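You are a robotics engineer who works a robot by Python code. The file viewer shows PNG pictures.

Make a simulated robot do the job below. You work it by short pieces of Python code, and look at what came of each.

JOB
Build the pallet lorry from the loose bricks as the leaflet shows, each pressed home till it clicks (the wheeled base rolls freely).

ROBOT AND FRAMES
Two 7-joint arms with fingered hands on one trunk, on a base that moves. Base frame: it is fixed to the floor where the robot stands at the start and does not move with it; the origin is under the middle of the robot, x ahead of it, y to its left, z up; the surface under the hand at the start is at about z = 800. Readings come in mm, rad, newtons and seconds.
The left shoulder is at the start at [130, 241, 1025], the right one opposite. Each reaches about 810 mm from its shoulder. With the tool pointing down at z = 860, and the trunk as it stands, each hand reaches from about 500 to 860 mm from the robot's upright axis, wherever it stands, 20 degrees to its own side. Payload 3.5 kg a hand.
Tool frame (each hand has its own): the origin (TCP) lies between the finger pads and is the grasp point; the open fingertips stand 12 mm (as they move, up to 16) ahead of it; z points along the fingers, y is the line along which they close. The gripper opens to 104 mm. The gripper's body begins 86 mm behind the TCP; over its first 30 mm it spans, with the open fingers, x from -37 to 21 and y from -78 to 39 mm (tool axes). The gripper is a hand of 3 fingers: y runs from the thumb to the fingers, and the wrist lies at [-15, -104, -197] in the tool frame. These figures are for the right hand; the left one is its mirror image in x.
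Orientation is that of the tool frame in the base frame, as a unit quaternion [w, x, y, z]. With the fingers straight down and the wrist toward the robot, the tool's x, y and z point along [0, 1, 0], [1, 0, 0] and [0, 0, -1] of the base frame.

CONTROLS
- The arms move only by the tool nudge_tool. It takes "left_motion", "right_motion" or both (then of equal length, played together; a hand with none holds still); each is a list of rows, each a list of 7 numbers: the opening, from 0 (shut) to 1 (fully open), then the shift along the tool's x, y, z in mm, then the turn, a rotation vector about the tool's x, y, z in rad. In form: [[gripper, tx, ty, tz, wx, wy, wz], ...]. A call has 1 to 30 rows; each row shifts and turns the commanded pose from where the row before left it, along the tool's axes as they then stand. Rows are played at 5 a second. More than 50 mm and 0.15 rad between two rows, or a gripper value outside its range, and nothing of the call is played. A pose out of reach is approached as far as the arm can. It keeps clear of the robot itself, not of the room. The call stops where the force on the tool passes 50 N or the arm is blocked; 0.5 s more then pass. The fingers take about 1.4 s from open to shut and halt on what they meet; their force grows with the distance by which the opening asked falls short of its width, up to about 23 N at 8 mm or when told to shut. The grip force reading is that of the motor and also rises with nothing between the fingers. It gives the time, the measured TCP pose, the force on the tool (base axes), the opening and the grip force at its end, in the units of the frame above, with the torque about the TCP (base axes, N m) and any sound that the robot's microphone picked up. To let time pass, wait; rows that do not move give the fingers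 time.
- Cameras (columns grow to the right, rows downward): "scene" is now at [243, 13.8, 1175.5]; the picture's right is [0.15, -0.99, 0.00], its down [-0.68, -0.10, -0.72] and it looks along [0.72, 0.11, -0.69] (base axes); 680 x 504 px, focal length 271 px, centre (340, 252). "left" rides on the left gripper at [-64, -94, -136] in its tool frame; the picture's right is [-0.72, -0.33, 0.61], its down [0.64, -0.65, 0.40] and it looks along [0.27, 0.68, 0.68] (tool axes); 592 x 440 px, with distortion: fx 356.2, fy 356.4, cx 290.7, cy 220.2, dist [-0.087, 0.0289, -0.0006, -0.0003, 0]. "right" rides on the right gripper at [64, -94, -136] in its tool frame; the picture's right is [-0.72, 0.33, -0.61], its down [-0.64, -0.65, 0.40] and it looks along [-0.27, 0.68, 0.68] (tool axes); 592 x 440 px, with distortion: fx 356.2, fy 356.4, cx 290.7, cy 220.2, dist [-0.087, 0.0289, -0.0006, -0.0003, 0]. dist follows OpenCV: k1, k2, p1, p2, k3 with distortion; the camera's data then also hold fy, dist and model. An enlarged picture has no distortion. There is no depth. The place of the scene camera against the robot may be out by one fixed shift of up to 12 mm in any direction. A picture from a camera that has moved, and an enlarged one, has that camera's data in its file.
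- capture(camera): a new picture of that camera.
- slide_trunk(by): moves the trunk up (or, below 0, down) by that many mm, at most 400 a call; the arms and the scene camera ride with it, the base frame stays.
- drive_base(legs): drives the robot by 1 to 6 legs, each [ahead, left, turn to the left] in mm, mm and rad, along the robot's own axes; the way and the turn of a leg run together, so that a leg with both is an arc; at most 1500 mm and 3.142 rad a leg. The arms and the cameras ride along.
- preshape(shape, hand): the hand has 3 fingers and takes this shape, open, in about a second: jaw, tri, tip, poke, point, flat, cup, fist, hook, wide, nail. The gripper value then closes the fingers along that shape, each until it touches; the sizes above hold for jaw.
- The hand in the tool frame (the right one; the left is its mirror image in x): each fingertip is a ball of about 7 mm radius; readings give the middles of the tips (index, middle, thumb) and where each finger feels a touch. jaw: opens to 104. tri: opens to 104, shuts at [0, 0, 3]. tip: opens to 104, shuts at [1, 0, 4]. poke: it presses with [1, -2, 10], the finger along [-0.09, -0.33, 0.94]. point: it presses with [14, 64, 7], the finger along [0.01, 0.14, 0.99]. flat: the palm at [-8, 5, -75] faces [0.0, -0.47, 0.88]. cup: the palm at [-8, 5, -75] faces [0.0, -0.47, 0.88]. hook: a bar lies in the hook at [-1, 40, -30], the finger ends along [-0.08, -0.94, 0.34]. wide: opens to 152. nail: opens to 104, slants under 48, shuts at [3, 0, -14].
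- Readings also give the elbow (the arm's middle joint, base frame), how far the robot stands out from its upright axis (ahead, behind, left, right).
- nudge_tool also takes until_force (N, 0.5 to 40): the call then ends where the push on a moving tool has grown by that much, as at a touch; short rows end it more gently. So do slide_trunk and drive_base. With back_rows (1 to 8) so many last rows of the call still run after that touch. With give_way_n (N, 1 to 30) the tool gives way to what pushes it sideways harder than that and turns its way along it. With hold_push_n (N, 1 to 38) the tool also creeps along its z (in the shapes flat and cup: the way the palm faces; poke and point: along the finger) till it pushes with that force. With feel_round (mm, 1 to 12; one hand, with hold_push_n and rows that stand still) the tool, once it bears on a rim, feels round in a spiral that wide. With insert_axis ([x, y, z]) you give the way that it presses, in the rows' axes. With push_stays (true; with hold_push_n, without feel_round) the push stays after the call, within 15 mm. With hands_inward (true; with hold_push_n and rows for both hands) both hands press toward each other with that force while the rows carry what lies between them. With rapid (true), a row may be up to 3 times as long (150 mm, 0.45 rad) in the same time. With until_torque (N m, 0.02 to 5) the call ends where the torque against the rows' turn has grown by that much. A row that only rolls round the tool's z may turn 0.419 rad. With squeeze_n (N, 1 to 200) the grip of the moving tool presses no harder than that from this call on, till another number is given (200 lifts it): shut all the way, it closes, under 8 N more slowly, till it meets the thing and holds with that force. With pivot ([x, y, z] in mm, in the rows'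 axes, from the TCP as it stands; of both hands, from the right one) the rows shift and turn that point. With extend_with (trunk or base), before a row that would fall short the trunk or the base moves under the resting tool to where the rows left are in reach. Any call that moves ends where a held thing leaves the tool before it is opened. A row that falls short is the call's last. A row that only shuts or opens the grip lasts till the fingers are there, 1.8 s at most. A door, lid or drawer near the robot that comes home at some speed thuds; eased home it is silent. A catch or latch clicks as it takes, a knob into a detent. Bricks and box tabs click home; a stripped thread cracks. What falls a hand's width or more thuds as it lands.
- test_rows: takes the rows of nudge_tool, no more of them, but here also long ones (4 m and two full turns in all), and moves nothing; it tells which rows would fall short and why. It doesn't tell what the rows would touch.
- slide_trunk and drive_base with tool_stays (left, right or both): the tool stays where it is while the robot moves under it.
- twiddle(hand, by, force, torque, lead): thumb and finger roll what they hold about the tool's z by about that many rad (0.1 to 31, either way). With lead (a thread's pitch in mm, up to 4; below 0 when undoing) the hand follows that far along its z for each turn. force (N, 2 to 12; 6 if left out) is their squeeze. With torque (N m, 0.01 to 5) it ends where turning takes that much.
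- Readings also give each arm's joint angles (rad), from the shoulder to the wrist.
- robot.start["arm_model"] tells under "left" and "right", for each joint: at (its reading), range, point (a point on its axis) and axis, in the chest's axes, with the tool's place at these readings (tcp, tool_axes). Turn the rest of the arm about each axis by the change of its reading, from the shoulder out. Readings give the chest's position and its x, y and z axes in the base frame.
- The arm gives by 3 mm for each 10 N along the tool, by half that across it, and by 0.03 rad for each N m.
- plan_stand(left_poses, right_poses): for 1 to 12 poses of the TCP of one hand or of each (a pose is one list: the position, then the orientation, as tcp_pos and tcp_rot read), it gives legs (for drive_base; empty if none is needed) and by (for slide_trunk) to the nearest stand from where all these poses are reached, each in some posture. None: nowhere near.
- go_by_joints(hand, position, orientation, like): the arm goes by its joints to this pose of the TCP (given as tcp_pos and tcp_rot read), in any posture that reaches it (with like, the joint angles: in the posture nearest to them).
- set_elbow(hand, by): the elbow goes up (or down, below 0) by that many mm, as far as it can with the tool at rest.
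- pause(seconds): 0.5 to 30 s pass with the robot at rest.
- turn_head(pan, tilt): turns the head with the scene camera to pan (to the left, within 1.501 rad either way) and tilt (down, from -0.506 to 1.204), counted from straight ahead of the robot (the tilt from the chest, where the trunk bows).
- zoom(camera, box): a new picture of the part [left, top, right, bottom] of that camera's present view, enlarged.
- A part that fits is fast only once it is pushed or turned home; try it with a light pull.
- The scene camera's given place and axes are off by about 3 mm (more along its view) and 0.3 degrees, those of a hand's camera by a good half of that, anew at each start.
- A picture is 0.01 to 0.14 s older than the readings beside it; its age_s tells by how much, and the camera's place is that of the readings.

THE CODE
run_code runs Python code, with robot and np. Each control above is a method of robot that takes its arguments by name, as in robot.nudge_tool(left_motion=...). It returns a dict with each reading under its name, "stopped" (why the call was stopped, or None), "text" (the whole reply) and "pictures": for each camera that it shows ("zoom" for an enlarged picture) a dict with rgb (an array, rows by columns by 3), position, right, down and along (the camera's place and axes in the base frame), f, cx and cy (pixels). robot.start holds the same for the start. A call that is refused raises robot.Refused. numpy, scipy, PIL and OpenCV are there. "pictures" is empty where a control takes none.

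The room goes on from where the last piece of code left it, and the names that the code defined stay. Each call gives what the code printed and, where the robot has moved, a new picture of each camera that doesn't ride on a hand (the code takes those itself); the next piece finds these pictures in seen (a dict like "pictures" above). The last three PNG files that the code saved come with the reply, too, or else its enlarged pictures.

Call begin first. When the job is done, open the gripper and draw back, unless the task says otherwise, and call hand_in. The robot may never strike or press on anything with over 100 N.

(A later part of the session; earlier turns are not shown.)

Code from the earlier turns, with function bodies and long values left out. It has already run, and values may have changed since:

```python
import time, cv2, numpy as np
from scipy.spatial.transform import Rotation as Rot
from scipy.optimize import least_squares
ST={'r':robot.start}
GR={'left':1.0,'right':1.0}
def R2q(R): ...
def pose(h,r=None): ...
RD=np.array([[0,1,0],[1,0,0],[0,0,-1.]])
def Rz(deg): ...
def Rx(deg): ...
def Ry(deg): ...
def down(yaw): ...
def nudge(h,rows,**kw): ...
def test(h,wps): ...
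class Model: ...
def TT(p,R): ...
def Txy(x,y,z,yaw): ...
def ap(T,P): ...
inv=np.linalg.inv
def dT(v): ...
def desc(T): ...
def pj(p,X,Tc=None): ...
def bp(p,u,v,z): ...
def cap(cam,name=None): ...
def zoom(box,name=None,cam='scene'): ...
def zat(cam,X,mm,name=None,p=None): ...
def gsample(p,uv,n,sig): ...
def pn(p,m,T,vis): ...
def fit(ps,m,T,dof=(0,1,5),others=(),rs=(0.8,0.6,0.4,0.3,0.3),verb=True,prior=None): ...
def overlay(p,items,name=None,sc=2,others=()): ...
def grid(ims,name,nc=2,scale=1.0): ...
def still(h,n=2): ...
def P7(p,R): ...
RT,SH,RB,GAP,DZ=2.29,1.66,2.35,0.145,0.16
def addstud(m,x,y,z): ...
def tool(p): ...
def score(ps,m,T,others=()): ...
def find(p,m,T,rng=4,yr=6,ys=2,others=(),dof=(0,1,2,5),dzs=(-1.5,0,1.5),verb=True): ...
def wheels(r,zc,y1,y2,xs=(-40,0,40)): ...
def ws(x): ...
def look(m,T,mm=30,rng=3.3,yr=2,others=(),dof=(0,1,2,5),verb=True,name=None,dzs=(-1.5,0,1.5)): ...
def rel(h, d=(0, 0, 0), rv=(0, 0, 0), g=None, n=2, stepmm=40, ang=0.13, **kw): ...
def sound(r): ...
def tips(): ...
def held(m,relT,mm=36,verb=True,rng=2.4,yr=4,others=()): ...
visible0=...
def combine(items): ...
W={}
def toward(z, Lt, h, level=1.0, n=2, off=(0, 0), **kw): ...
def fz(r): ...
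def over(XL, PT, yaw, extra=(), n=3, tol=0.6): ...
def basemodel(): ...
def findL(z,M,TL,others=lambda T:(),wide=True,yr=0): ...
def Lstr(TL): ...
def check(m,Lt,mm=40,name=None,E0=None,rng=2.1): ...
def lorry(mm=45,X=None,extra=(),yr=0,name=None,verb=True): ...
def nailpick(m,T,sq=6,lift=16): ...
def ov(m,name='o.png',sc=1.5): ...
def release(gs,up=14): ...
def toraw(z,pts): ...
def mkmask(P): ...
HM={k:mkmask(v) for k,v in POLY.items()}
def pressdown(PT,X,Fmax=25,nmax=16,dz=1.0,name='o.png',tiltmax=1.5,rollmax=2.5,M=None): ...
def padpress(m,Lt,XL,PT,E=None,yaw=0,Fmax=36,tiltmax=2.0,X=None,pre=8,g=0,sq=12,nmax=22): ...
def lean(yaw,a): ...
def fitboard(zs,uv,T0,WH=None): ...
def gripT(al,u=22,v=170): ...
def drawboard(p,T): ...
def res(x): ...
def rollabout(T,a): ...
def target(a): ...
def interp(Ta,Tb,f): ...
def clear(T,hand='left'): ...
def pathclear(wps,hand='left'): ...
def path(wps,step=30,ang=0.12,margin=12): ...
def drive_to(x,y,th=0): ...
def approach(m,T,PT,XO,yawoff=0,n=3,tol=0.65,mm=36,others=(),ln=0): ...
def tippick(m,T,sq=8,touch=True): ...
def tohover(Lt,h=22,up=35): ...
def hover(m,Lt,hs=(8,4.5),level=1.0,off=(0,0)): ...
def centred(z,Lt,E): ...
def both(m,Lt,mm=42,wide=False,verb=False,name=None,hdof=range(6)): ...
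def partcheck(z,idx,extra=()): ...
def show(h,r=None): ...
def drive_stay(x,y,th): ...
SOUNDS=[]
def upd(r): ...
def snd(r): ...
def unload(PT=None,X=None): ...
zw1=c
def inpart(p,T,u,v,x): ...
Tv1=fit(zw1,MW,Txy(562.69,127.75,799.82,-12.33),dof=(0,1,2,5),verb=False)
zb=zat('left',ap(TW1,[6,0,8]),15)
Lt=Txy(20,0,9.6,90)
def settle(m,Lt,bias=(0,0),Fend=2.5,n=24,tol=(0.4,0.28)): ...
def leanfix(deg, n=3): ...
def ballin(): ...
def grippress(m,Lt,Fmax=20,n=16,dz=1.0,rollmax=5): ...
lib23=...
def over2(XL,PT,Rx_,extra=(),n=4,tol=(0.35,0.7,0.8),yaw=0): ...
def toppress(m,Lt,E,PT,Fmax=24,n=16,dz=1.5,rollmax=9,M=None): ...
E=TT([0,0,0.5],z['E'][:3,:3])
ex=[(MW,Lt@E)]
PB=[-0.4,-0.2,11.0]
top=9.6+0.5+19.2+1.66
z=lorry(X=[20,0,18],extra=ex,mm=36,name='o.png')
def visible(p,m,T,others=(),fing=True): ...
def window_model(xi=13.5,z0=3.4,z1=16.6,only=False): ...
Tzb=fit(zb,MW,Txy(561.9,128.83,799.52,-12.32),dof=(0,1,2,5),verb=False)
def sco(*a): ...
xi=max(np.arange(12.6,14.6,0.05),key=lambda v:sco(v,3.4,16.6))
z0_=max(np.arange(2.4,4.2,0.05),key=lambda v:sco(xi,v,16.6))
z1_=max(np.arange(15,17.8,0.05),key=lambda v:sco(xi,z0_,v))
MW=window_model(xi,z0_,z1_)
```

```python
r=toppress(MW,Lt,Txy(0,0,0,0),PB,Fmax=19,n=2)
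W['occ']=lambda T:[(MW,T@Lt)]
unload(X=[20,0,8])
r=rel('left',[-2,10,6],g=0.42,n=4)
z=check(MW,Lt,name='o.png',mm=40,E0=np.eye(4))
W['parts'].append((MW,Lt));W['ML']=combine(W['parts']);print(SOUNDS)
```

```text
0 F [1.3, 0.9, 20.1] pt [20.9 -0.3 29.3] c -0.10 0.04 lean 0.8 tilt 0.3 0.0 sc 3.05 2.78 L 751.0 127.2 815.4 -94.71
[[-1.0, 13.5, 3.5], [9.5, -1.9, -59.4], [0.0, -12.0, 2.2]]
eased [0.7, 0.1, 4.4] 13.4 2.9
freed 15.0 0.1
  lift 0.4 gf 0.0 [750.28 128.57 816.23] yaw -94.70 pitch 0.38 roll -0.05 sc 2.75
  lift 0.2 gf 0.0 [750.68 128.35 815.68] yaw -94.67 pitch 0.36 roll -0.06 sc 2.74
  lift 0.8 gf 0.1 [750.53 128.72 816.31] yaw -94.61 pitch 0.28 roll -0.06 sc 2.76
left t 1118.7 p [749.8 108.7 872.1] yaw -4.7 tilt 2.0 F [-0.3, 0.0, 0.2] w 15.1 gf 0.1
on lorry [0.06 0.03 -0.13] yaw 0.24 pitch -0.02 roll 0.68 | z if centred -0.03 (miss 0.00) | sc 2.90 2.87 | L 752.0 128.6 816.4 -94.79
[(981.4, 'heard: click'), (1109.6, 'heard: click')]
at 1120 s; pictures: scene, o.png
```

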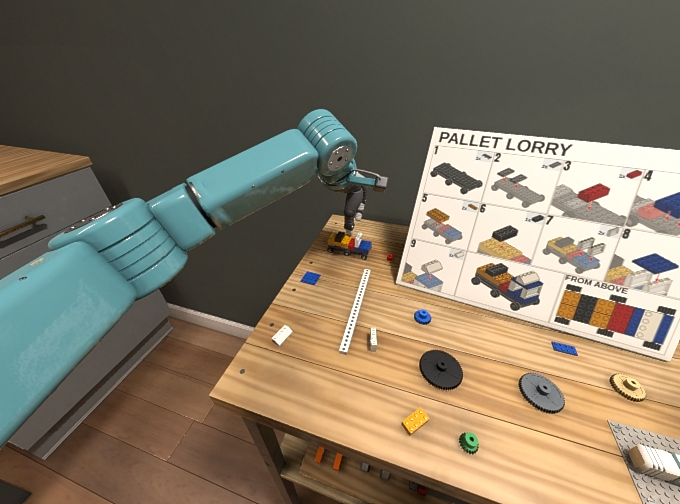

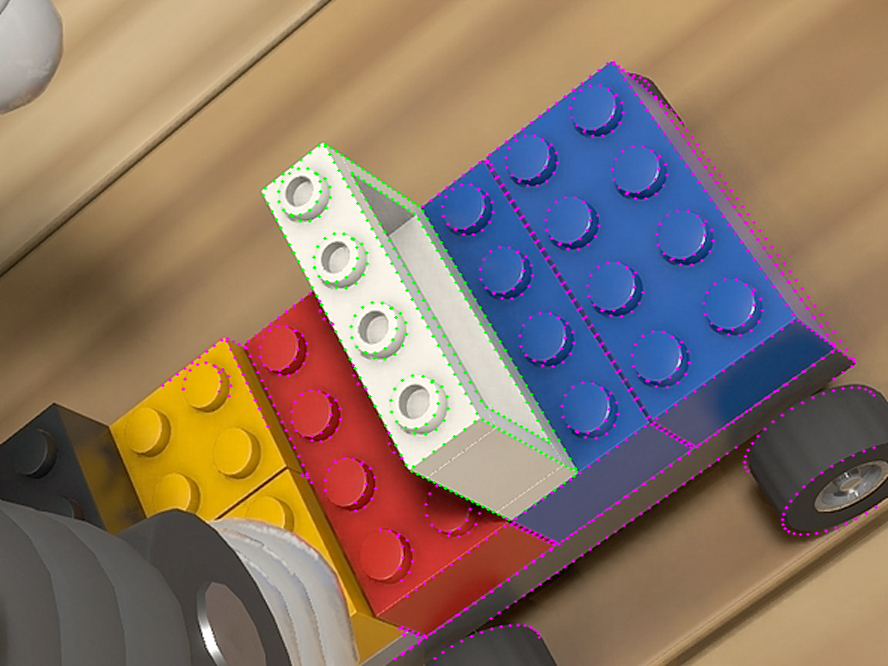

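```python
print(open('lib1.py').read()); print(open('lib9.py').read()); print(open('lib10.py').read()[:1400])
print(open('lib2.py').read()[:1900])
s=cap('scene');l=cap('left');grid([s,l],'s.png')
z=zoom([200,130,480,340],'z.png')
```

```text
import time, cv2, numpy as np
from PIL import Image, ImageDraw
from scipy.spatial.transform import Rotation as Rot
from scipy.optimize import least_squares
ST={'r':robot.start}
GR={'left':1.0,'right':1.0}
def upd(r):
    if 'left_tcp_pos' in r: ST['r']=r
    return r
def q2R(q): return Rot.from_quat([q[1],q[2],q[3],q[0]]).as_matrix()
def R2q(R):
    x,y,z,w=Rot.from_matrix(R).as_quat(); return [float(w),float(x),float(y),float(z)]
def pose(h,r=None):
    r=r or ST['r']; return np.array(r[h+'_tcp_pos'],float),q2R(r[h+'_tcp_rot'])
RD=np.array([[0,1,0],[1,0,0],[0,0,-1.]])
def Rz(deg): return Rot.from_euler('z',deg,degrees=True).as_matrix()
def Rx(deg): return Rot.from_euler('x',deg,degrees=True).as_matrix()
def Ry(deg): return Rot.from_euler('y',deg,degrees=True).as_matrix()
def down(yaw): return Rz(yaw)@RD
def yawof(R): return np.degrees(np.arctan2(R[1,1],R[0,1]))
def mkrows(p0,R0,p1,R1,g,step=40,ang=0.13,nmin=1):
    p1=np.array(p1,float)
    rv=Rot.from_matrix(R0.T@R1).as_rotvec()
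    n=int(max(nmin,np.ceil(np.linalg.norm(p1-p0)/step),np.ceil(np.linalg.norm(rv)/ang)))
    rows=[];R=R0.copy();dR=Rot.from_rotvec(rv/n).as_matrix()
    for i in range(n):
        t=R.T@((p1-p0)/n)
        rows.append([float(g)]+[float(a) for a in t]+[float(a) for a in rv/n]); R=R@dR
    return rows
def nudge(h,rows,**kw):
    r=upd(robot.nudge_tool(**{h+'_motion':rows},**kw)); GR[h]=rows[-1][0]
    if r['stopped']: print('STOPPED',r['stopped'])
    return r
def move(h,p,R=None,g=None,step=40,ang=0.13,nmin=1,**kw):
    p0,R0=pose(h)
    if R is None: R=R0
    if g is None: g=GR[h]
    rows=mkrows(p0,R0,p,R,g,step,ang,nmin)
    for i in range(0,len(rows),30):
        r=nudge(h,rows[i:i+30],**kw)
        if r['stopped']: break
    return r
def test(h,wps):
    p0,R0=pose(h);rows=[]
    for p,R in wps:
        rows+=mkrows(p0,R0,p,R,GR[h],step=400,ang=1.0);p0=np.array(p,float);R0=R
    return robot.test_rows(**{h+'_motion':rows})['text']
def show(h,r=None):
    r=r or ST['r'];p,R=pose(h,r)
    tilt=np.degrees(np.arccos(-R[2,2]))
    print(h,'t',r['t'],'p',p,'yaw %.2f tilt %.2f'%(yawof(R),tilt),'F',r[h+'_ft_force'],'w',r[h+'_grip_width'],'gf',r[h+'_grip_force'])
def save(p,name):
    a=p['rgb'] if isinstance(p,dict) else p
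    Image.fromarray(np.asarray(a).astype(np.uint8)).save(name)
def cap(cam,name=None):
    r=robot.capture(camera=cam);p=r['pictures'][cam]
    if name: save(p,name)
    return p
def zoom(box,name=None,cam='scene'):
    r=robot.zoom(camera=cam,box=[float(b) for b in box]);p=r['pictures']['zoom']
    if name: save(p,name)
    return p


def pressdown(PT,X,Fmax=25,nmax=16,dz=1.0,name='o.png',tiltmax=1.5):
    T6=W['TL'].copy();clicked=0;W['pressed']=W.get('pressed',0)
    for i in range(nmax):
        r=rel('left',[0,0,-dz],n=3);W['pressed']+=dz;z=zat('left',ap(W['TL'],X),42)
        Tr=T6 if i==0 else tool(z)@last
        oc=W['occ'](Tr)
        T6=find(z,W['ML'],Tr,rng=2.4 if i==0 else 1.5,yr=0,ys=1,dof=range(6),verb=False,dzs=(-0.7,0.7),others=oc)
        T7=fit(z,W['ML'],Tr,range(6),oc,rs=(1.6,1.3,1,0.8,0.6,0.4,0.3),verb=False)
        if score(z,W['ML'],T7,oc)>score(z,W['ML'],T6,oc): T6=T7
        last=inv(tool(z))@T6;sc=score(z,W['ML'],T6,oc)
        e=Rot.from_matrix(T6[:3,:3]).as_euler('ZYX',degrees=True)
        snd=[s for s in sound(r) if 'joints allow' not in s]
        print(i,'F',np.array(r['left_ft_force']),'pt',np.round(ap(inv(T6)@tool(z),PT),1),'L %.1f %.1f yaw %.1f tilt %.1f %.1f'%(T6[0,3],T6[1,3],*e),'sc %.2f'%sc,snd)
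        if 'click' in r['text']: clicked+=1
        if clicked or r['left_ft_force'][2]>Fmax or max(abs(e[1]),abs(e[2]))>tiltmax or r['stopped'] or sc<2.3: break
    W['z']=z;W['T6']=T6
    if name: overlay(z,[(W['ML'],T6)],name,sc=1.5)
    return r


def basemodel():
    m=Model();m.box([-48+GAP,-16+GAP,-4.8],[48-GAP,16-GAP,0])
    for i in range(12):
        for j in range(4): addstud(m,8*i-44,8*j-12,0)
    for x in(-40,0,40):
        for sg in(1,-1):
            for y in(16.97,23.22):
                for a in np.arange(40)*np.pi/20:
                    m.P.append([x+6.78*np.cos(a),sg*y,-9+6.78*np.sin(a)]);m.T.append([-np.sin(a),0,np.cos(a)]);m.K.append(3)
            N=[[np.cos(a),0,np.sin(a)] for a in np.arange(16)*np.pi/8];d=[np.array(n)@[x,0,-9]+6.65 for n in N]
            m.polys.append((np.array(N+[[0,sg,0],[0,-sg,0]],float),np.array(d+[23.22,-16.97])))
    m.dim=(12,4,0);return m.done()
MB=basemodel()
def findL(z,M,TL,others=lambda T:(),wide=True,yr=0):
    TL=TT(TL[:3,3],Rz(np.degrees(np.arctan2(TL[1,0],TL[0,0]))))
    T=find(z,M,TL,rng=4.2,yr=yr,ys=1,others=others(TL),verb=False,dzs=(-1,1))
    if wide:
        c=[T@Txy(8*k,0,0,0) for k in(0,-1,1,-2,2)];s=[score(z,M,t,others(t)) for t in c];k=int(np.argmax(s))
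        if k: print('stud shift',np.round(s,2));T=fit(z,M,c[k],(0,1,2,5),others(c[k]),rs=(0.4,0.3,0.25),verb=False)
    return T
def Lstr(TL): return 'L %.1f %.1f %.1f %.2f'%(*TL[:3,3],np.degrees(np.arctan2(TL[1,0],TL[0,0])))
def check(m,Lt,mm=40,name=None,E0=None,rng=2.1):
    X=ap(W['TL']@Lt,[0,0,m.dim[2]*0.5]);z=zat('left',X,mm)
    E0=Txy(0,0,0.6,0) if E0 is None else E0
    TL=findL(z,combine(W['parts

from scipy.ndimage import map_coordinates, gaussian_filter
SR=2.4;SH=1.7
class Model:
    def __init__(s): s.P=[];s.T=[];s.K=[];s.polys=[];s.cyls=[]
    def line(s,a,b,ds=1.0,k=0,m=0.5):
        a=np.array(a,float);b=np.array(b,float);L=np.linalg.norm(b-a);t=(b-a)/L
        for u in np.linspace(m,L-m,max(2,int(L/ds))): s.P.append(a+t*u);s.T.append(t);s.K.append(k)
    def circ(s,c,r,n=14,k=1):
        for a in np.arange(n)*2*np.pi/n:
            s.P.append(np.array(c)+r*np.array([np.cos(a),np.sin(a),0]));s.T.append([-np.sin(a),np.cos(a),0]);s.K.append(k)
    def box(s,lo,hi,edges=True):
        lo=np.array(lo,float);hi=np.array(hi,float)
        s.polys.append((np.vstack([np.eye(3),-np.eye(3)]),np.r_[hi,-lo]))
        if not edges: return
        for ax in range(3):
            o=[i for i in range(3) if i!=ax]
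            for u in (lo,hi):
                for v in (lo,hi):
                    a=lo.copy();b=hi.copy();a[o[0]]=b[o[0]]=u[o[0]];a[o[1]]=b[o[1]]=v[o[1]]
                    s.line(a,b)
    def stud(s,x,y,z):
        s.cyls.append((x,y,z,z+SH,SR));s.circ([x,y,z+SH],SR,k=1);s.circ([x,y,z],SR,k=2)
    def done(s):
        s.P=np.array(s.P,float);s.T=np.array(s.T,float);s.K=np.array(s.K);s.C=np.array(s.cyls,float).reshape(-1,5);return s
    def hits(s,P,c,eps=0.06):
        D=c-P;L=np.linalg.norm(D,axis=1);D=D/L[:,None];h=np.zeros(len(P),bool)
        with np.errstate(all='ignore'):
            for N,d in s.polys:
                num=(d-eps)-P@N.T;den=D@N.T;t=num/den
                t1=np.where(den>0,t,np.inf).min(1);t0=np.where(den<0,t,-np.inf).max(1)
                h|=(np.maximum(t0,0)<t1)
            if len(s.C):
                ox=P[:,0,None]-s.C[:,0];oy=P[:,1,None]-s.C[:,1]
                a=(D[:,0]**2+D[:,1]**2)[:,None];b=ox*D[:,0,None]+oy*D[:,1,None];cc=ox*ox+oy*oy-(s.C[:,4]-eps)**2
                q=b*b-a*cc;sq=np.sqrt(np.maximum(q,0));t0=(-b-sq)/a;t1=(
at 1120 s; pictures: s.png, z.png
```

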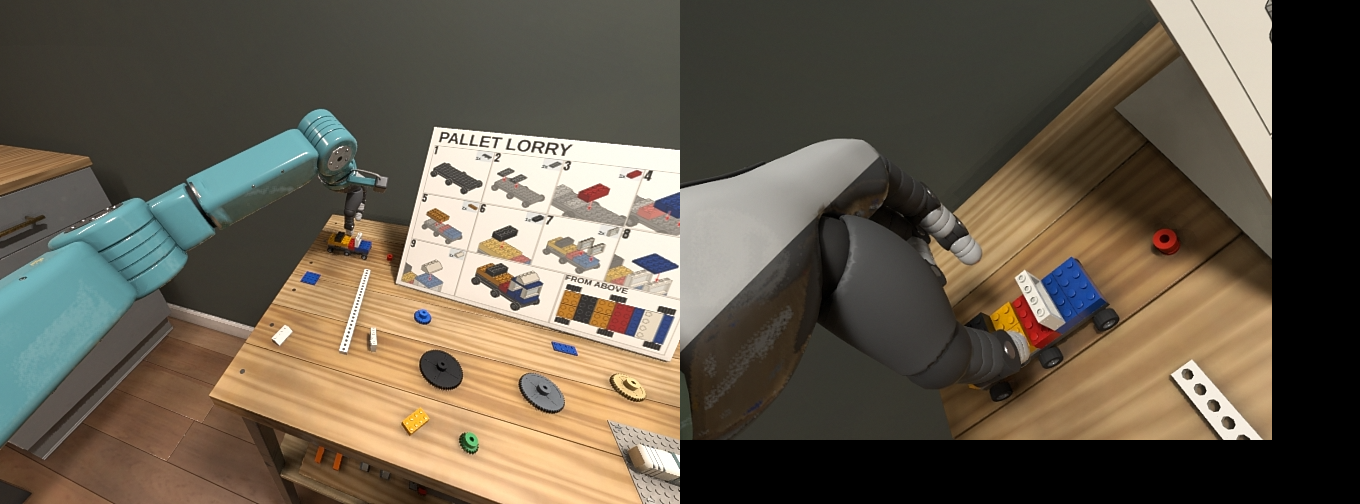

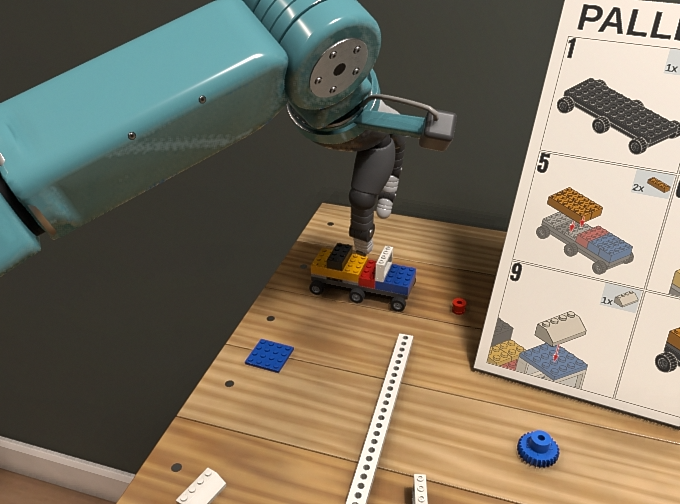

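View /workdir/runs/start0/leaf.png

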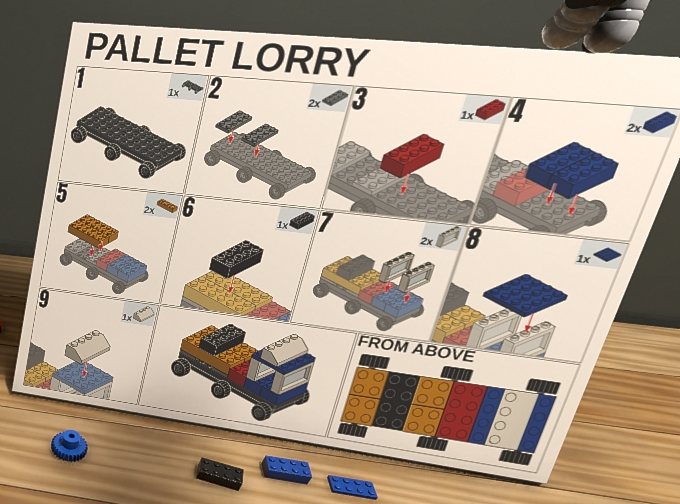

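```python
def P7(p,R): return [float(a) for a in p]+R2q(R)
def ps_(L=None,R=None):
    kw={}
    if L: kw['left_poses']=[P7(*a) for a in L]
    if R: kw['right_poses']=[P7(*a) for a in R]
    r=robot.plan_stand(**kw);return r['text']
TLn=Txy(738,135,815.7,30)
Rr=Rz(30)@Ry(-30)@RD;print(Rr)
Lturn=[((752,128,823),down(-95)),((745,130,823),down(-30)),((738,135,823),down(30))]
Lwin=[(ap(TLn,[44,0,23]),down(-60)),(ap(TLn,[44,0,60]),down(-60))]
Rh=[(ap(TLn,[-24,0,32]),Rr)]
Lpick=[((521,40,814),down(12))]
print('turn',ps_(Lturn));print('win',ps_(Lwin,Rh));print('pick',ps_(Lpick));print('all',ps_(Lturn+Lwin+Lpick,Rh));print('win+pick',ps_(Lwin+Lpick,Rh))
```

```text
[[-0.5    0.75   0.433]
 [ 0.866  0.433  0.25 ]
 [ 0.     0.5   -0.866]]
turn legs: [[75.0, 75.0, 0.0], [0.0, 0.0, -0.262]]
by: -100.0
win legs: [[150.0, 75.0, 0.0], [0.0, 0.0, -0.262]]
by: 100.0
pick legs: []
by: 0.0
all legs: [[150.0, 75.0, 0.0], [0.0, 0.0, -0.262]]
by: 100.0
win+pick legs: [[150.0, 75.0, 0.0], [0.0, 0.0, -0.262]]
by: 100.0
at 1120 s; pictures: scene
```

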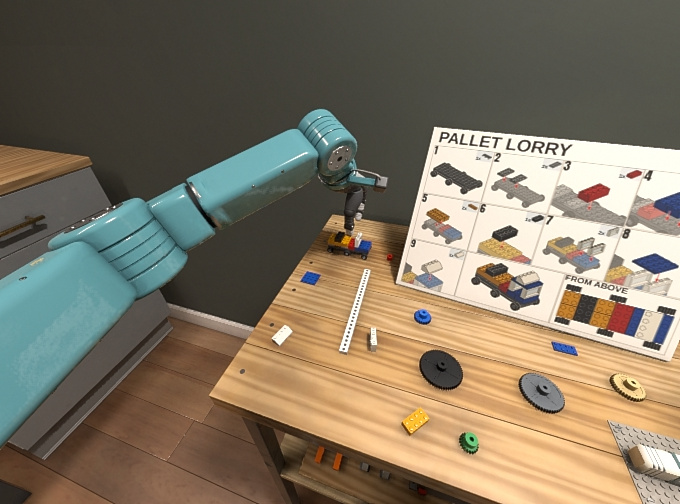

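```python
AM=robot.start['arm_model']
print(AM['left'].keys() if isinstance(AM['left'],dict) else type(AM['left']))
print(AM['left'])
```

```text
dict_keys(['at', 'range', 'point', 'axis', 'slides', 'tcp', 'tool_axes'])
{'at': [2.17328, 0.86533, -0.91228, 2.00486, 1.51303, -2.0101, 1.05121], 'range': [[-1.15192, 2.96706], [-0.40143, 2.56563], [-2.56563, 2.56563], [0.03491, 2.51327], [-2.86234, 2.86234], [-2.00713, 2.00713], [-3.00197, 3.00197]], 'point': [[20.0, 173.5, 0.0], [20.0, 240.5, 0.0], [68.3, 309.4, 33.2], [185.4, 455.4, 135.1], [193.2, 399.1, 209.5], [176.3, 250.4, 325.4], [221.3, 250.4, 293.8]], 'axis': [[0.0, -1.0, 0.0], [-0.5667, 0.0, 0.8239], [-0.5342, -0.7614, -0.3674], [0.8321, -0.3967, -0.3876], [0.0891, 0.7854, -0.6126], [-0.4985, -0.4973, -0.7101], [-0.8183, -0.0004, 0.5747]], 'slides': [False, False, False, False, False, False, False], 'tcp': [336.4, 235.4, 169.9], 'tool_axes': [[-0.0008, 1.0, -0.0005], [0.9515, 0.0009, 0.3077], [0.3077, -0.0003, -0.9515]]}
at 1120 s; pictures: none, as the robot has not moved
```

```python
src='''
def fk(h,q,all_=False):
    a=AM[h];T=np.eye(4);pts=[]
    for i in range(7):
        p=np.array(a['point'][i]);R=Rot.from_rotvec(np.array(a['axis'][i])*(q[i]-a['at'][i])).as_matrix()
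        pts.append(ap(T,p));T=T@TT(p-R@p,R)
    Tt=T@TT(a['tcp'],np.array(a['tool_axes']).T)
    return (Tt,np.array(pts)) if all_ else Tt
def chestT(stand=None,dz=0):
    r=ST['r'];C=TT(r['chest position'],np.array(r['chest axes']).T)
    if stand is None: return C
    X,Y,H=r['robot x, y, heading']
    return Txy(stand[0],stand[1],dz,np.degrees(stand[2]))@inv(Txy(X,Y,0,np.degrees(H)))@C
def ik(h,T,C,q0=None):
    q0=np.array(ST['r'][h+'_joint angles'] if q0 is None else q0);rg=np.array(AM[h]['range']);G=inv(C)@T
    def res(q):
        F=fk(h,q);return np.r_[F[:3,3]-G[:3,3],200*Rot.from_matrix(F[:3,:3]@G[:3,:3].T).as_rotvec(),0.5*(q-q0)]
    s=least_squares(res,np.clip(q0,rg[:,0]+.02,rg[:,1]-.02),bounds=(rg[:,0]+.01,rg[:,1]-.01))
    return s.x,np.linalg.norm(s.fun[:6]),np.minimum(s.x-rg[:,0],rg[:,1]-s.x).min()
'''
open('lib24.py','w').write(src);exec(src)
print(chestT()@fk('left',ST['r']['left_joint angles']),pose('left'))
for st,dz in [((50,0,0),0),((86,50,-0.27),0),((86,50,-0.55),0),((120,60,-0.27),0),((100,50,-0.1),0),((156,69,-0.27),100)]:
    C=chestT(st,dz);print(st,dz)
    for nm,h,L in(('turn','left',Lturn),('win','left',Lwin),('pick','left',Lpick),('hold','right',Rh)):
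        o=[ik(h,TT(*a),C) for a in L]
        print('   ',nm,['e%.1f m%.2f el%.2f'%(e,m,q[3]) for q,e,m in o])
```

```text
[[  0.085   0.996   0.036 746.448]
 [  0.996  -0.085  -0.004 119.063]
 [ -0.001   0.036  -0.999 879.076]
 [  0.      0.      0.      1.   ]] (array([747.2, 116.5, 877.9]), array([[ 0.082,  0.996,  0.034],
       [ 0.997, -0.082, -0.004],
       [-0.001,  0.034, -0.999]]))
(50, 0, 0) 0
    turn ['e10.6 m0.16 el0.20', 'e0.0 m0.83 el1.36', 'e0.0 m0.30 el1.37']
    win ['e0.0 m0.67 el0.77', 'e0.0 m0.61 el0.74']
    pick ['e0.0 m0.01 el2.18']
    hold ['e0.0 m0.54 el1.51']
(86, 50, -0.27) 0
    turn ['e0.0 m0.45 el1.26', 'e0.0 m0.65 el1.87', 'e0.0 m0.05 el1.84']
    win ['e0.0 m0.75 el1.51', 'e0.0 m0.67 el1.49']
    pick ['e0.0 m0.01 el2.41']
    hold ['e0.0 m0.31 el1.43']
(86, 50, -0.55) 0
    turn ['e0.0 m0.70 el1.55', 'e0.0 m0.41 el2.10', 'e0.0 m0.13 el2.13']
    win ['e0.0 m0.78 el1.74', 'e0.0 m0.79 el1.72']
    pick ['e35.5 m0.01 el2.50']
    hold ['e29.3 m0.01 el1.15']
(120, 60, -0.27) 0
    turn ['e0.0 m0.51 el1.47', 'e0.0 m0.50 el2.01', 'e0.0 m0.01 el1.96']
    win ['e0.0 m0.80 el1.69', 'e0.0 m0.70 el1.68']
    pick ['e0.0 m0.01 el2.44']
    hold ['e0.0 m0.39 el1.62']
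(100, 50, -0.1) 0
    turn ['e0.0 m0.44 el1.08', 'e0.0 m0.75 el1.73', 'e0.0 m0.08 el1.68']
    win ['e0.0 m0.72 el1.37', 'e0.0 m0.65 el1.35']
    pick ['e0.0 m0.01 el2.27']
    hold ['e0.0 m0.59 el1.73']
(156, 69, -0.27) 100
    turn ['e0.0 m0.77 el1.60', 'e0.0 m0.43 el2.08', 'e0.0 m0.03 el2.01']
    win ['e0.0 m0.70 el1.81', 'e0.0 m0.67 el1.84']
    pick ['e0.0 m0.01 el2.36']
    hold ['e0.0 m0.45 el1.67']
at 1120 s; pictures: none, as the robot has not moved
```

```python
path([((700,140,930),down(-5))])
drive_to(65,25,-0.1)
r=upd(robot.preshape(shape='jaw',hand='left'));GR['left']=1.0
path([((730,135,920),down(-50)),((752,130,890),down(-95))])
z=lorry(mm=60,yr=2,name='o.png');l=cap('left','l.png');print(tips().tolist())
```

```text
left t 1121.5 p [700.9 141.  928.5] yaw -5.3 tilt 0.2 F [0.2, 0.4, -0.1] w 43.5 gf 0.0
  clearance board, wall [ 96. 112.]
drive None [65.6, 26.0, -0.09] [] clear 81
left t 1129.4 p [752.  130.4 887.8] yaw -94.7 tilt 0.2 F [1.3, -0.1, 0.4] w 97.2 gf 0.0
  clearance board, wall [71. 81.]
L 752.6 128.3 816.1 -94.63 sc 2.96
[[-5.6, 58.4, 2.8], [10.7, 59.0, 3.7], [0.1, -59.0, 1.3]]
at 1133 s; pictures: scene, o.png, l.png
```

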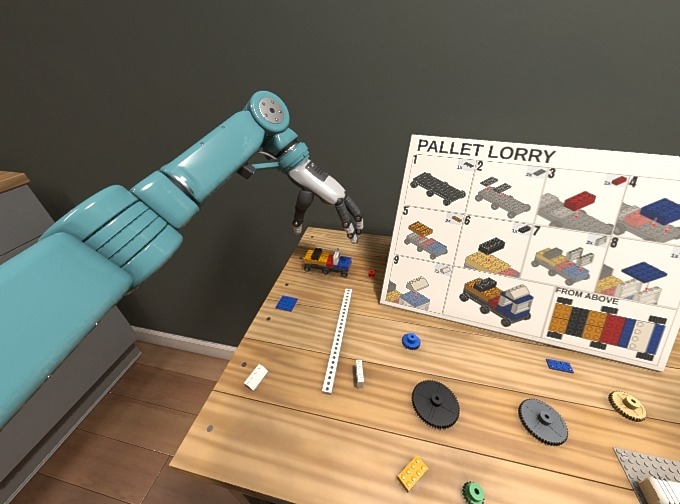

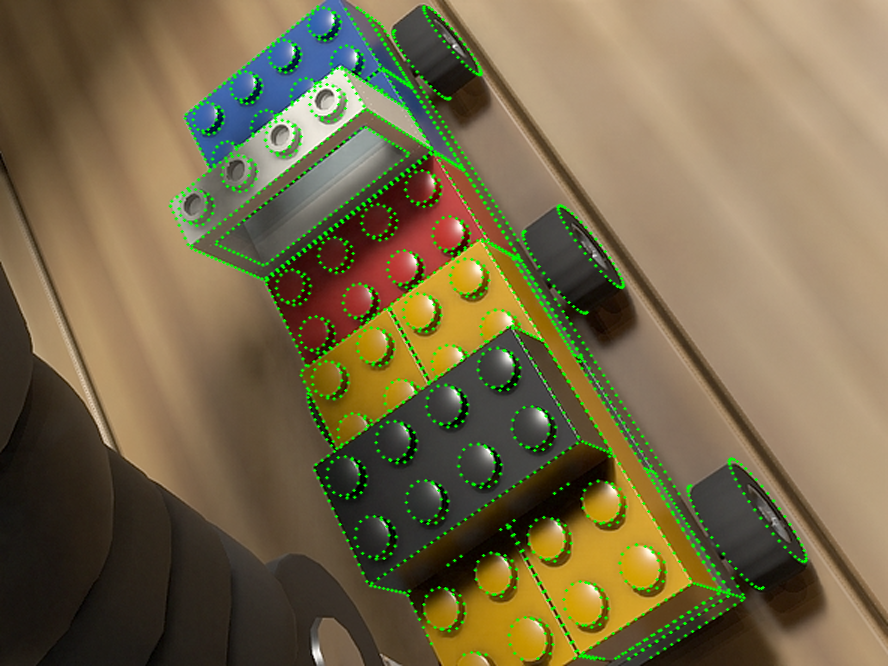

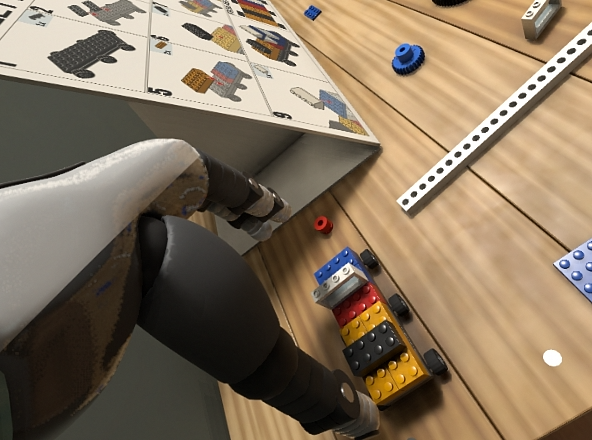

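```python
W['occ']=lambda T:()
still('left',3);show('left');print(tips().tolist())
over([0,-2,34],[0,-0.3,3],-90,n=2)
over([0,-2,20],[0,-0.3,3],-90,n=2)
z=lorry(mm=60);Tt=tool(z);print(np.round(ap(inv(W['TL'])@Tt,tips()),1))
l=cap('left');s=zoom([260,190,400,295]);grid([l,s],'l.png')
```

```text
left t 1135.2 p [752.  130.4 887.9] yaw -94.7 tilt 0.2 F [0.8, 0.1, -0.4] w 97.2 gf 0.0
[[-5.6, 58.4, 2.8], [10.7, 59.0, 3.7], [0.1, -59.0, 1.3]]
over: off [ -1.145  -2.996 -35.244]
over: off [0.123 1.05  0.174]
over: off [  0.235  -0.306 -13.885]
over: off [-0.466  0.564 -0.185]
L 750.2 129.2 815.4 -94.59 sc 2.90
[[ 59.1  -7.1  20.5]
 [ 59.7   9.2  19.6]
 [-58.3  -1.4  22. ]]
at 1152 s; pictures: scene, l.png
```

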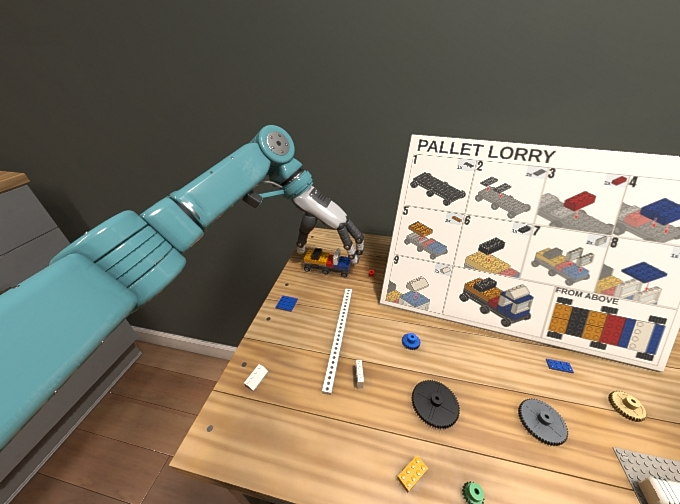

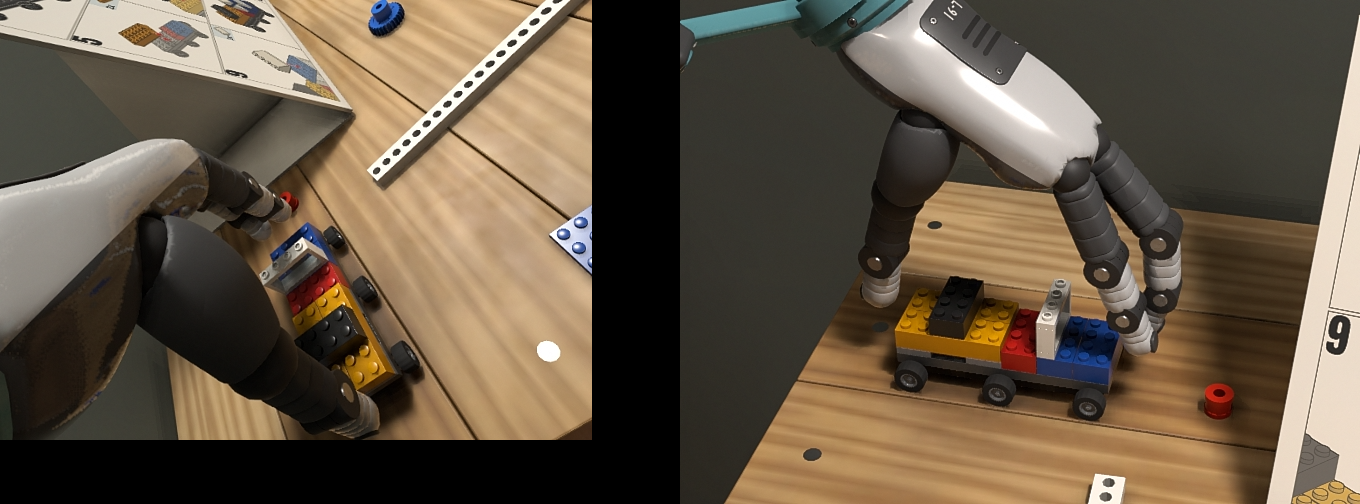

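```python
r=rel('left',[0,0,-14.5],stepmm=3,until_force=3);show('left')
z=lorry(mm=60);Tt=tool(z);print(np.round(ap(inv(W['TL'])@Tt,tips()),1))
if not r['stopped']:
    r=nudge('left',[[0.7,0,0,0,0,0,0]]*5,squeeze_n=5);r=still('left',3);show('left');print(tips().tolist())
    z=zat('left',ap(W['TL'],[0,0,5]),60);T6=find(z,W['ML'],W['TL'],dof=range(6),rng=3.3,yr=2,ys=1);print('sc',score(z,W['ML'],T6));RELL=inv(tool(z))@T6
    print(np.round(ap(inv(RELL),tips()),1))
l=cap('left');s=zoom([260,190,400,295]);grid([l,s],'l.png')
```

```text
left t 1155.3 p [750.7 129.2 825.1] yaw -94.7 tilt 0.2 F [0.2, -0.4, -0.4] w 97.2 gf 0.0
L 750.4 128.7 816.9 -94.66 sc 2.89
[[ 58.2  -7.1   6.7]
 [ 58.8   9.2   5.8]
 [-59.2  -1.3   8.1]]
left t 1164.9 p [750.7 129.2 825.3] yaw -94.7 tilt 0.1 F [0.3, 0.9, 0.0] w 88.7 gf 4.8
[[-6.6, 53.7, 3.5], [11.4, 54.7, 4.5], [1.0, -51.9, 3.8]]
[750.52 127.93 817.57] yaw -94.95 pitch -0.20 roll -0.64 n 1691/1880 med 0.057
sc 2.9057681781142697
[[ 52.7  -8.1   5. ]
 [ 53.6   9.9   4.2]
 [-52.9  -0.9   5. ]]
at 1168 s; pictures: scene, l.png
```

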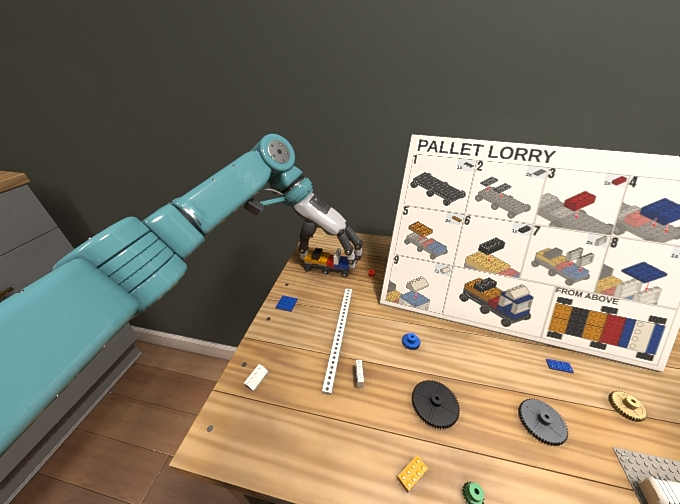

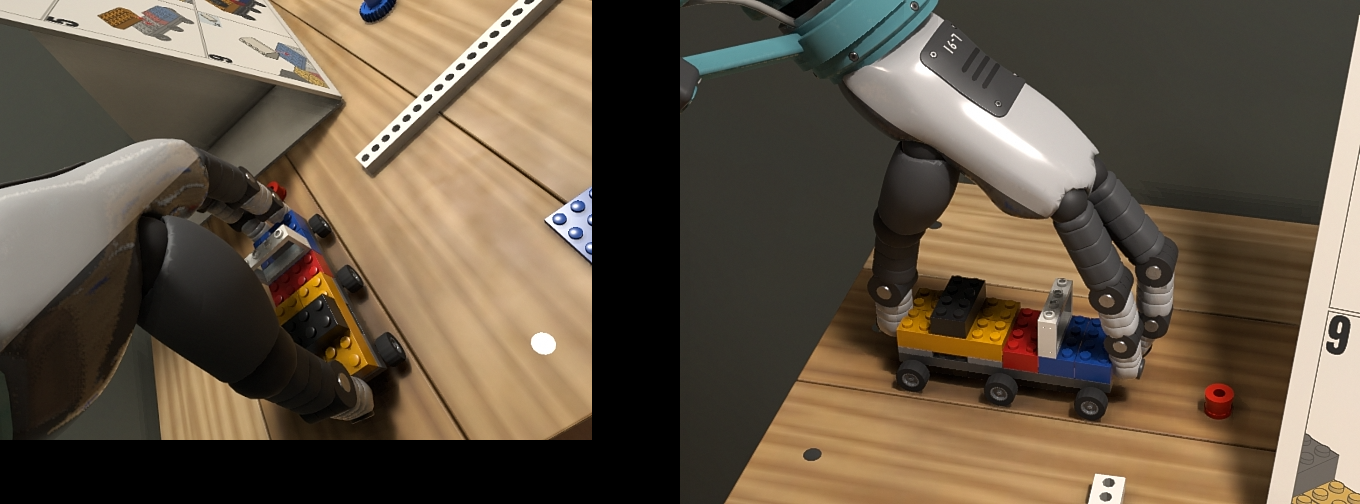

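```python
def lorheld(name=None):
    global RELL
    p=cap('left');T0=tool(p)@RELL;z=zat('left',ap(T0,[0,0,5]),60,p=p);T6=find(z,W['ML'],tool(z)@RELL,dof=range(6),rng=2.4,yr=2,ys=1,verb=False)
    RELL=inv(tool(z))@T6;print(desc(T6),'sc %.2f'%score(z,W['ML'],T6),'rel',np.round(RELL[:3,3],1));W['TL']=Txy(T6[0,3],T6[1,3],815.7,np.degrees(np.arctan2(T6[1,0],T6[0,0])))
    if name: overlay(z,[(W['ML'],T6)],name,sc=1.2)
    return T6
print(test('left',[((750,129,829),down(-95)),((745,131,829),down(-30)),((738,135,829),down(30))]))
path([((750,129,829),down(-95))],step=2);lorheld()
path([((745,131,829),down(-32))],step=5,ang=0.06);lorheld('o.png')
```

```text
every row is in reach
left fingertips at the last pose, as now bent (base frame): [[787.0, 155.0, 826.0], [780.0, 170.0, 825.0], [692.0, 107.0, 826.0]]
left t 1172.7 p [749.9 126.8 830.2] yaw -95.2 tilt 0.5 F [-0.3, 0.0, -0.6] w 92.5 gf 5.6
  clearance board, wall [69. 83.]
[750.76 128.71 819.56] yaw -95.39 pitch -0.14 roll -0.10 sc 2.87 rel [1.7 0.5 9.7]
left t 1181.1 p [745.6 132.2 827.4] yaw -32.1 tilt 0.3 F [-1.1, -0.6, -0.7] w 91.8 gf 5.0
  clearance board, wall [68. 93.]
[746.08 133.92 818.14] yaw -32.41 pitch -0.23 roll 0.56 sc 2.86 rel [1.9 0.3 9.7]
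at 1182 s; pictures: scene, o.png
```

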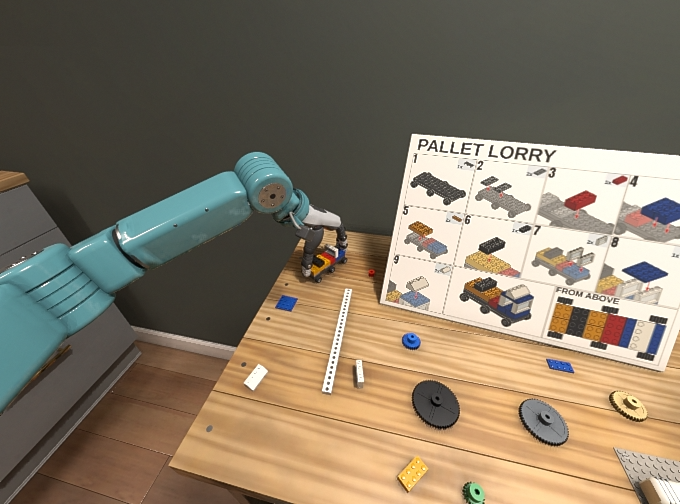

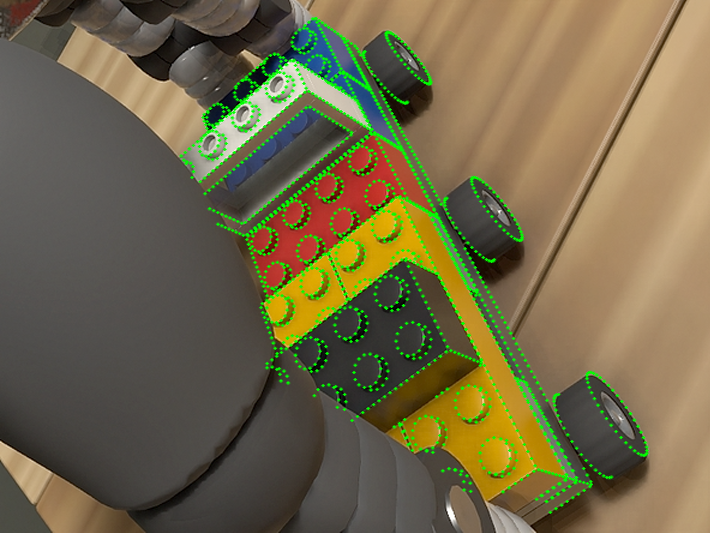

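```python
path([((740,135,828),down(28))],step=5,ang=0.06);T6=lorheld()
r=rel('left',[0,0,-7],stepmm=1,until_force=1.8);show('left');r=still('left',3);show('left');T6=lorheld()
```

```text
left t 1189.5 p [739.5 133.9 828. ] yaw 27.8 tilt 0.3 F [0.2, -0.1, -0.5] w 90.0 gf 4.6
  clearance board, wall [ 47. 109.]
[739.51 136.64 819.34] yaw 27.50 pitch 0.02 roll -0.49 sc 2.90 rel [1.7 0.4 9.2]
STOPPED stopped in row 6 (left hand): the force on the tool changed by as much as was asked; the commanded pose now lies on the row's line, as far along as the tool got
left t 1193.9 p [740.8 134.5 825.9] yaw 27.8 tilt 0.3 F [-0.2, 0.2, 1.4] w 89.7 gf 5.6
left t 1194.8 p [740.8 134.5 826. ] yaw 27.8 tilt 0.3 F [-0.4, 0.6, 0.2] w 89.7 gf 5.3
[739.41 136.89 816.20] yaw 27.56 pitch 0.09 roll 0.31 sc 2.88 rel [1.8 0.4 9. ]
at 1196 s; pictures: scene, 2568_zoom.png, 2572_zoom.png
```

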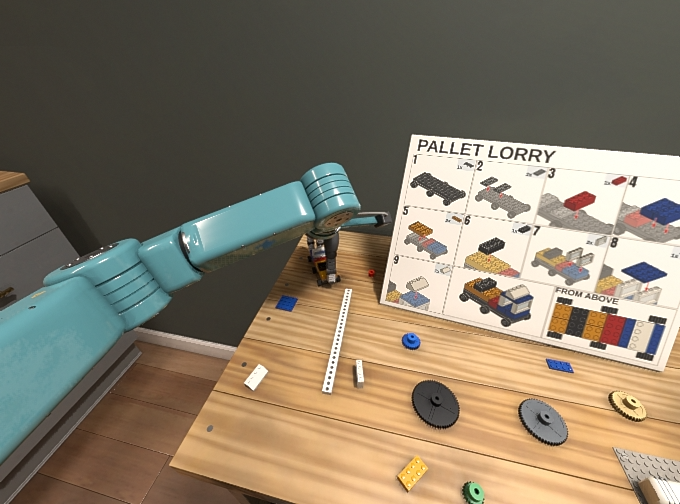

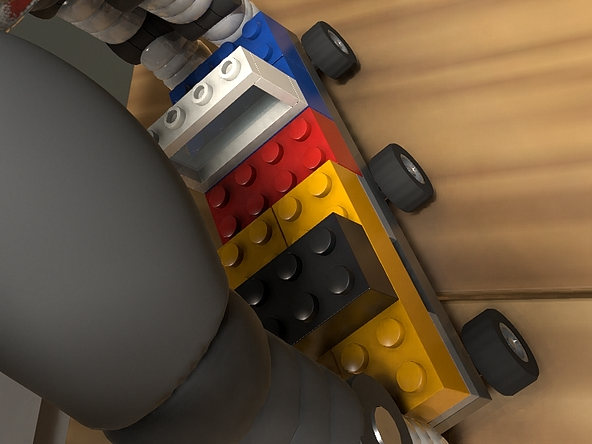

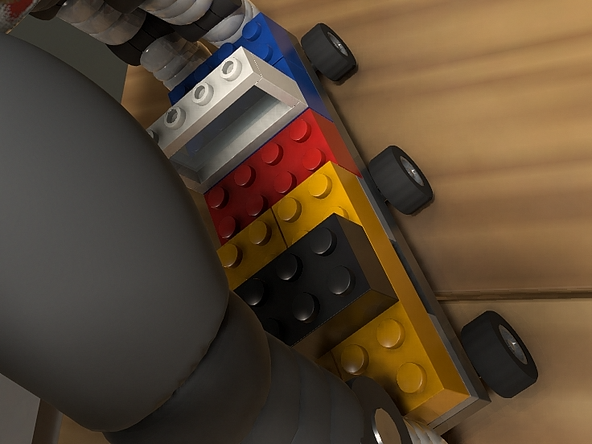

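```python
r=rel('left',[0,0,-1],n=4);show('left');print(r.get('left_mean force'))
r=nudge('left',[[g,0,0,0,0,0,0] for g in (0.8,0.86,0.89,0.92,0.95,0.98,1.0,1.0)]);show('left');print(tips().tolist())
z=lorry(mm=60,yr=2);print(np.round(ap(inv(W['TL'])@tool(z),tips()),1))
r=rel('left',[0,0,20],stepmm=3);z=lorry(mm=60,yr=2)
r=rel('left',[0,0,50],stepmm=15);z=lorry(mm=60,yr=2,name='o.png');show('left')
```

```text
left t 1199.1 p [740.7 134.6 825.7] yaw 27.8 tilt 0.3 F [0.5, 0.2, 1.5] w 89.7 gf 5.5
[-0.08, -0.1, 2.15]
left t 1211.7 p [739.7 133.9 824.6] yaw 27.8 tilt 0.3 F [0.5, -0.2, 0.2] w 97.3 gf 0.0
[[-6.2, 58.4, 2.9], [11.5, 58.1, 4.5], [-0.4, -59.2, 2.0]]
L 739.4 137.2 816.5 27.59 sc 2.83
[[ 58.4  -7.6   5. ]
 [ 58.   10.1   3.4]
 [-59.3  -2.4   5.7]]
L 740.3 137.1 816.4 27.60 sc 2.88
L 739.6 136.6 816.0 27.69 sc 2.86
left t 1220.1 p [740.1 133.5 894.7] yaw 27.8 tilt 0.3 F [0.0, 0.2, 0.4] w 97.3 gf 0.2
at 1221 s; pictures: scene, o.png
```

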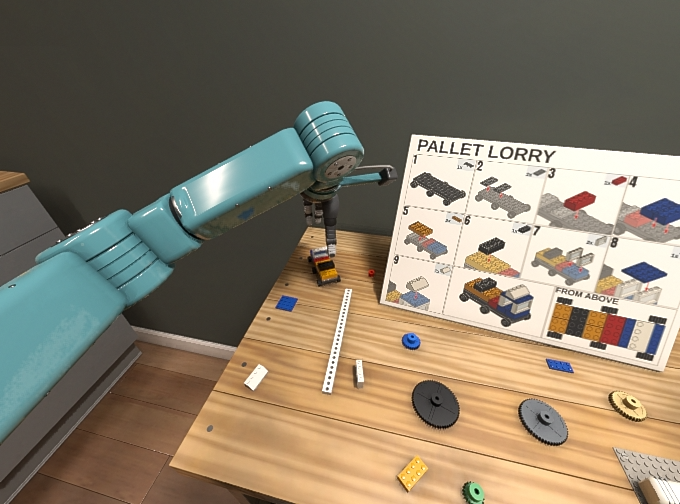

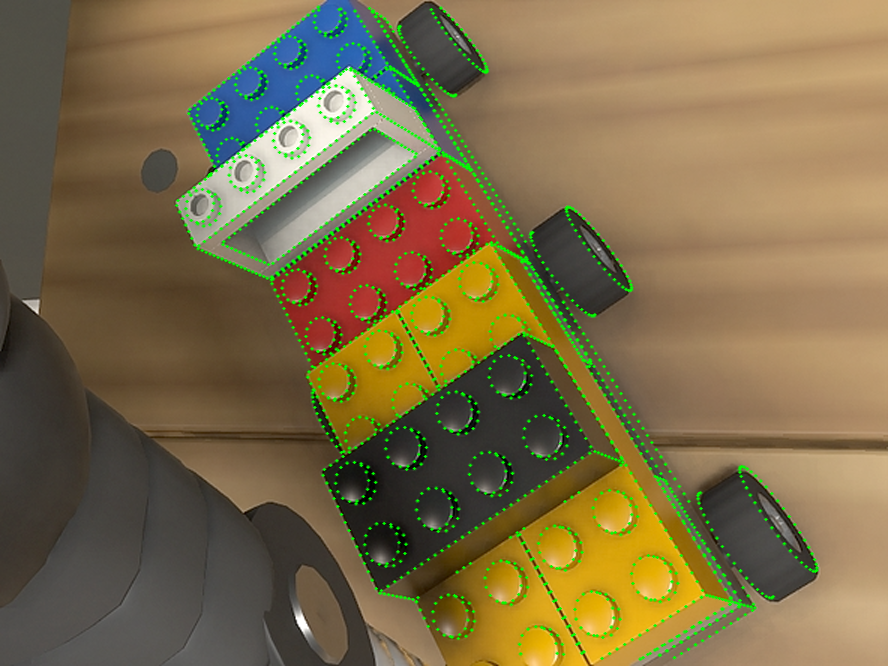

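```python
path([((690,135,935),down(10))])
r=upd(robot.preshape(shape='tip',hand='left'));GR['left']=1.0
r=nudge('left',[[0.42,0,0,0,0,0,0]]*4,squeeze_n=8)
print(test('left',[((560,60,900),down(12)),((521,40,860),down(12)),((521,40,813),down(12))]))
s=zoom([330,345,400,397],'z.png');print(bp(s,340,252,810))
```

```text
left t 1225.6 p [690.5 135.4 933.3] yaw 10.2 tilt 0.3 F [-0.3, 0.0, -0.4] w 97.3 gf 0.1
  clearance board, wall [ 88. 125.]
every row is in reach
left fingertips at the last pose, as now bent (base frame): [[549.0, 46.0, 810.0], [515.0, 48.0, 861.0], [491.0, 34.0, 811.0]]
[523.651  23.325 810.   ]
at 1229 s; pictures: scene, z.png
```

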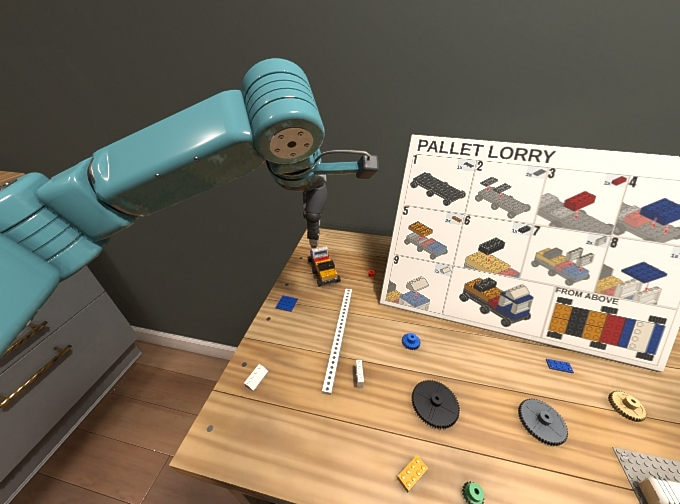

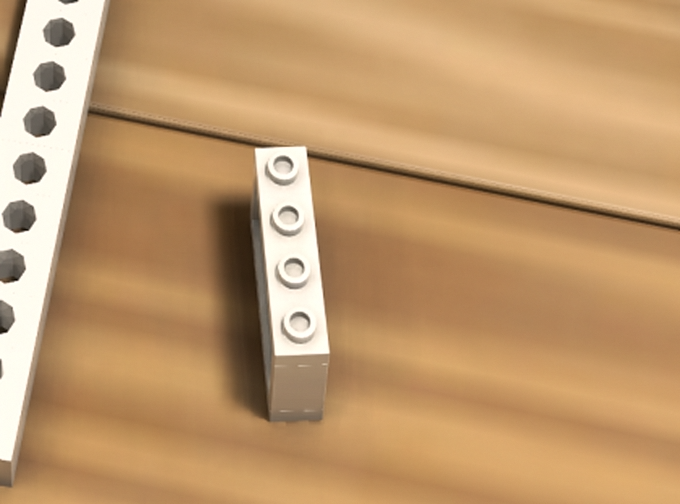

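```python
a=bp(s,283,165,820.9);b=bp(s,299,322,820.9);print(a,b,np.linalg.norm(a-b));yw=np.degrees(np.arctan2(*(a-b)[1::-1]));print(yw,(a+b)/2)
path([((560,60,900),down(yw)),((521,38,865),down(yw))])
print(ST['r']['left_joint angles'])
l=cap('left');zw=zat('left',[521,38,810],40,'z.png',p=l)
```

```text
[529.934  33.017 820.9  ] [506.116  28.435 820.9  ] 24.254541214939028
10.889732915962547 [518.025  30.726 820.9  ]
left t 1232.1 p [519.6  38.6 864.8] yaw 11.0 tilt 0.3 F [-0.2, 0.5, 0.1] w 43.0 gf 0.1
  clearance board, wall [107. 177.]
[2.213, 0.321, -1.714, 2.265, 1.274, -1.728, 2.208]
at 1232 s; pictures: scene, z.png
```

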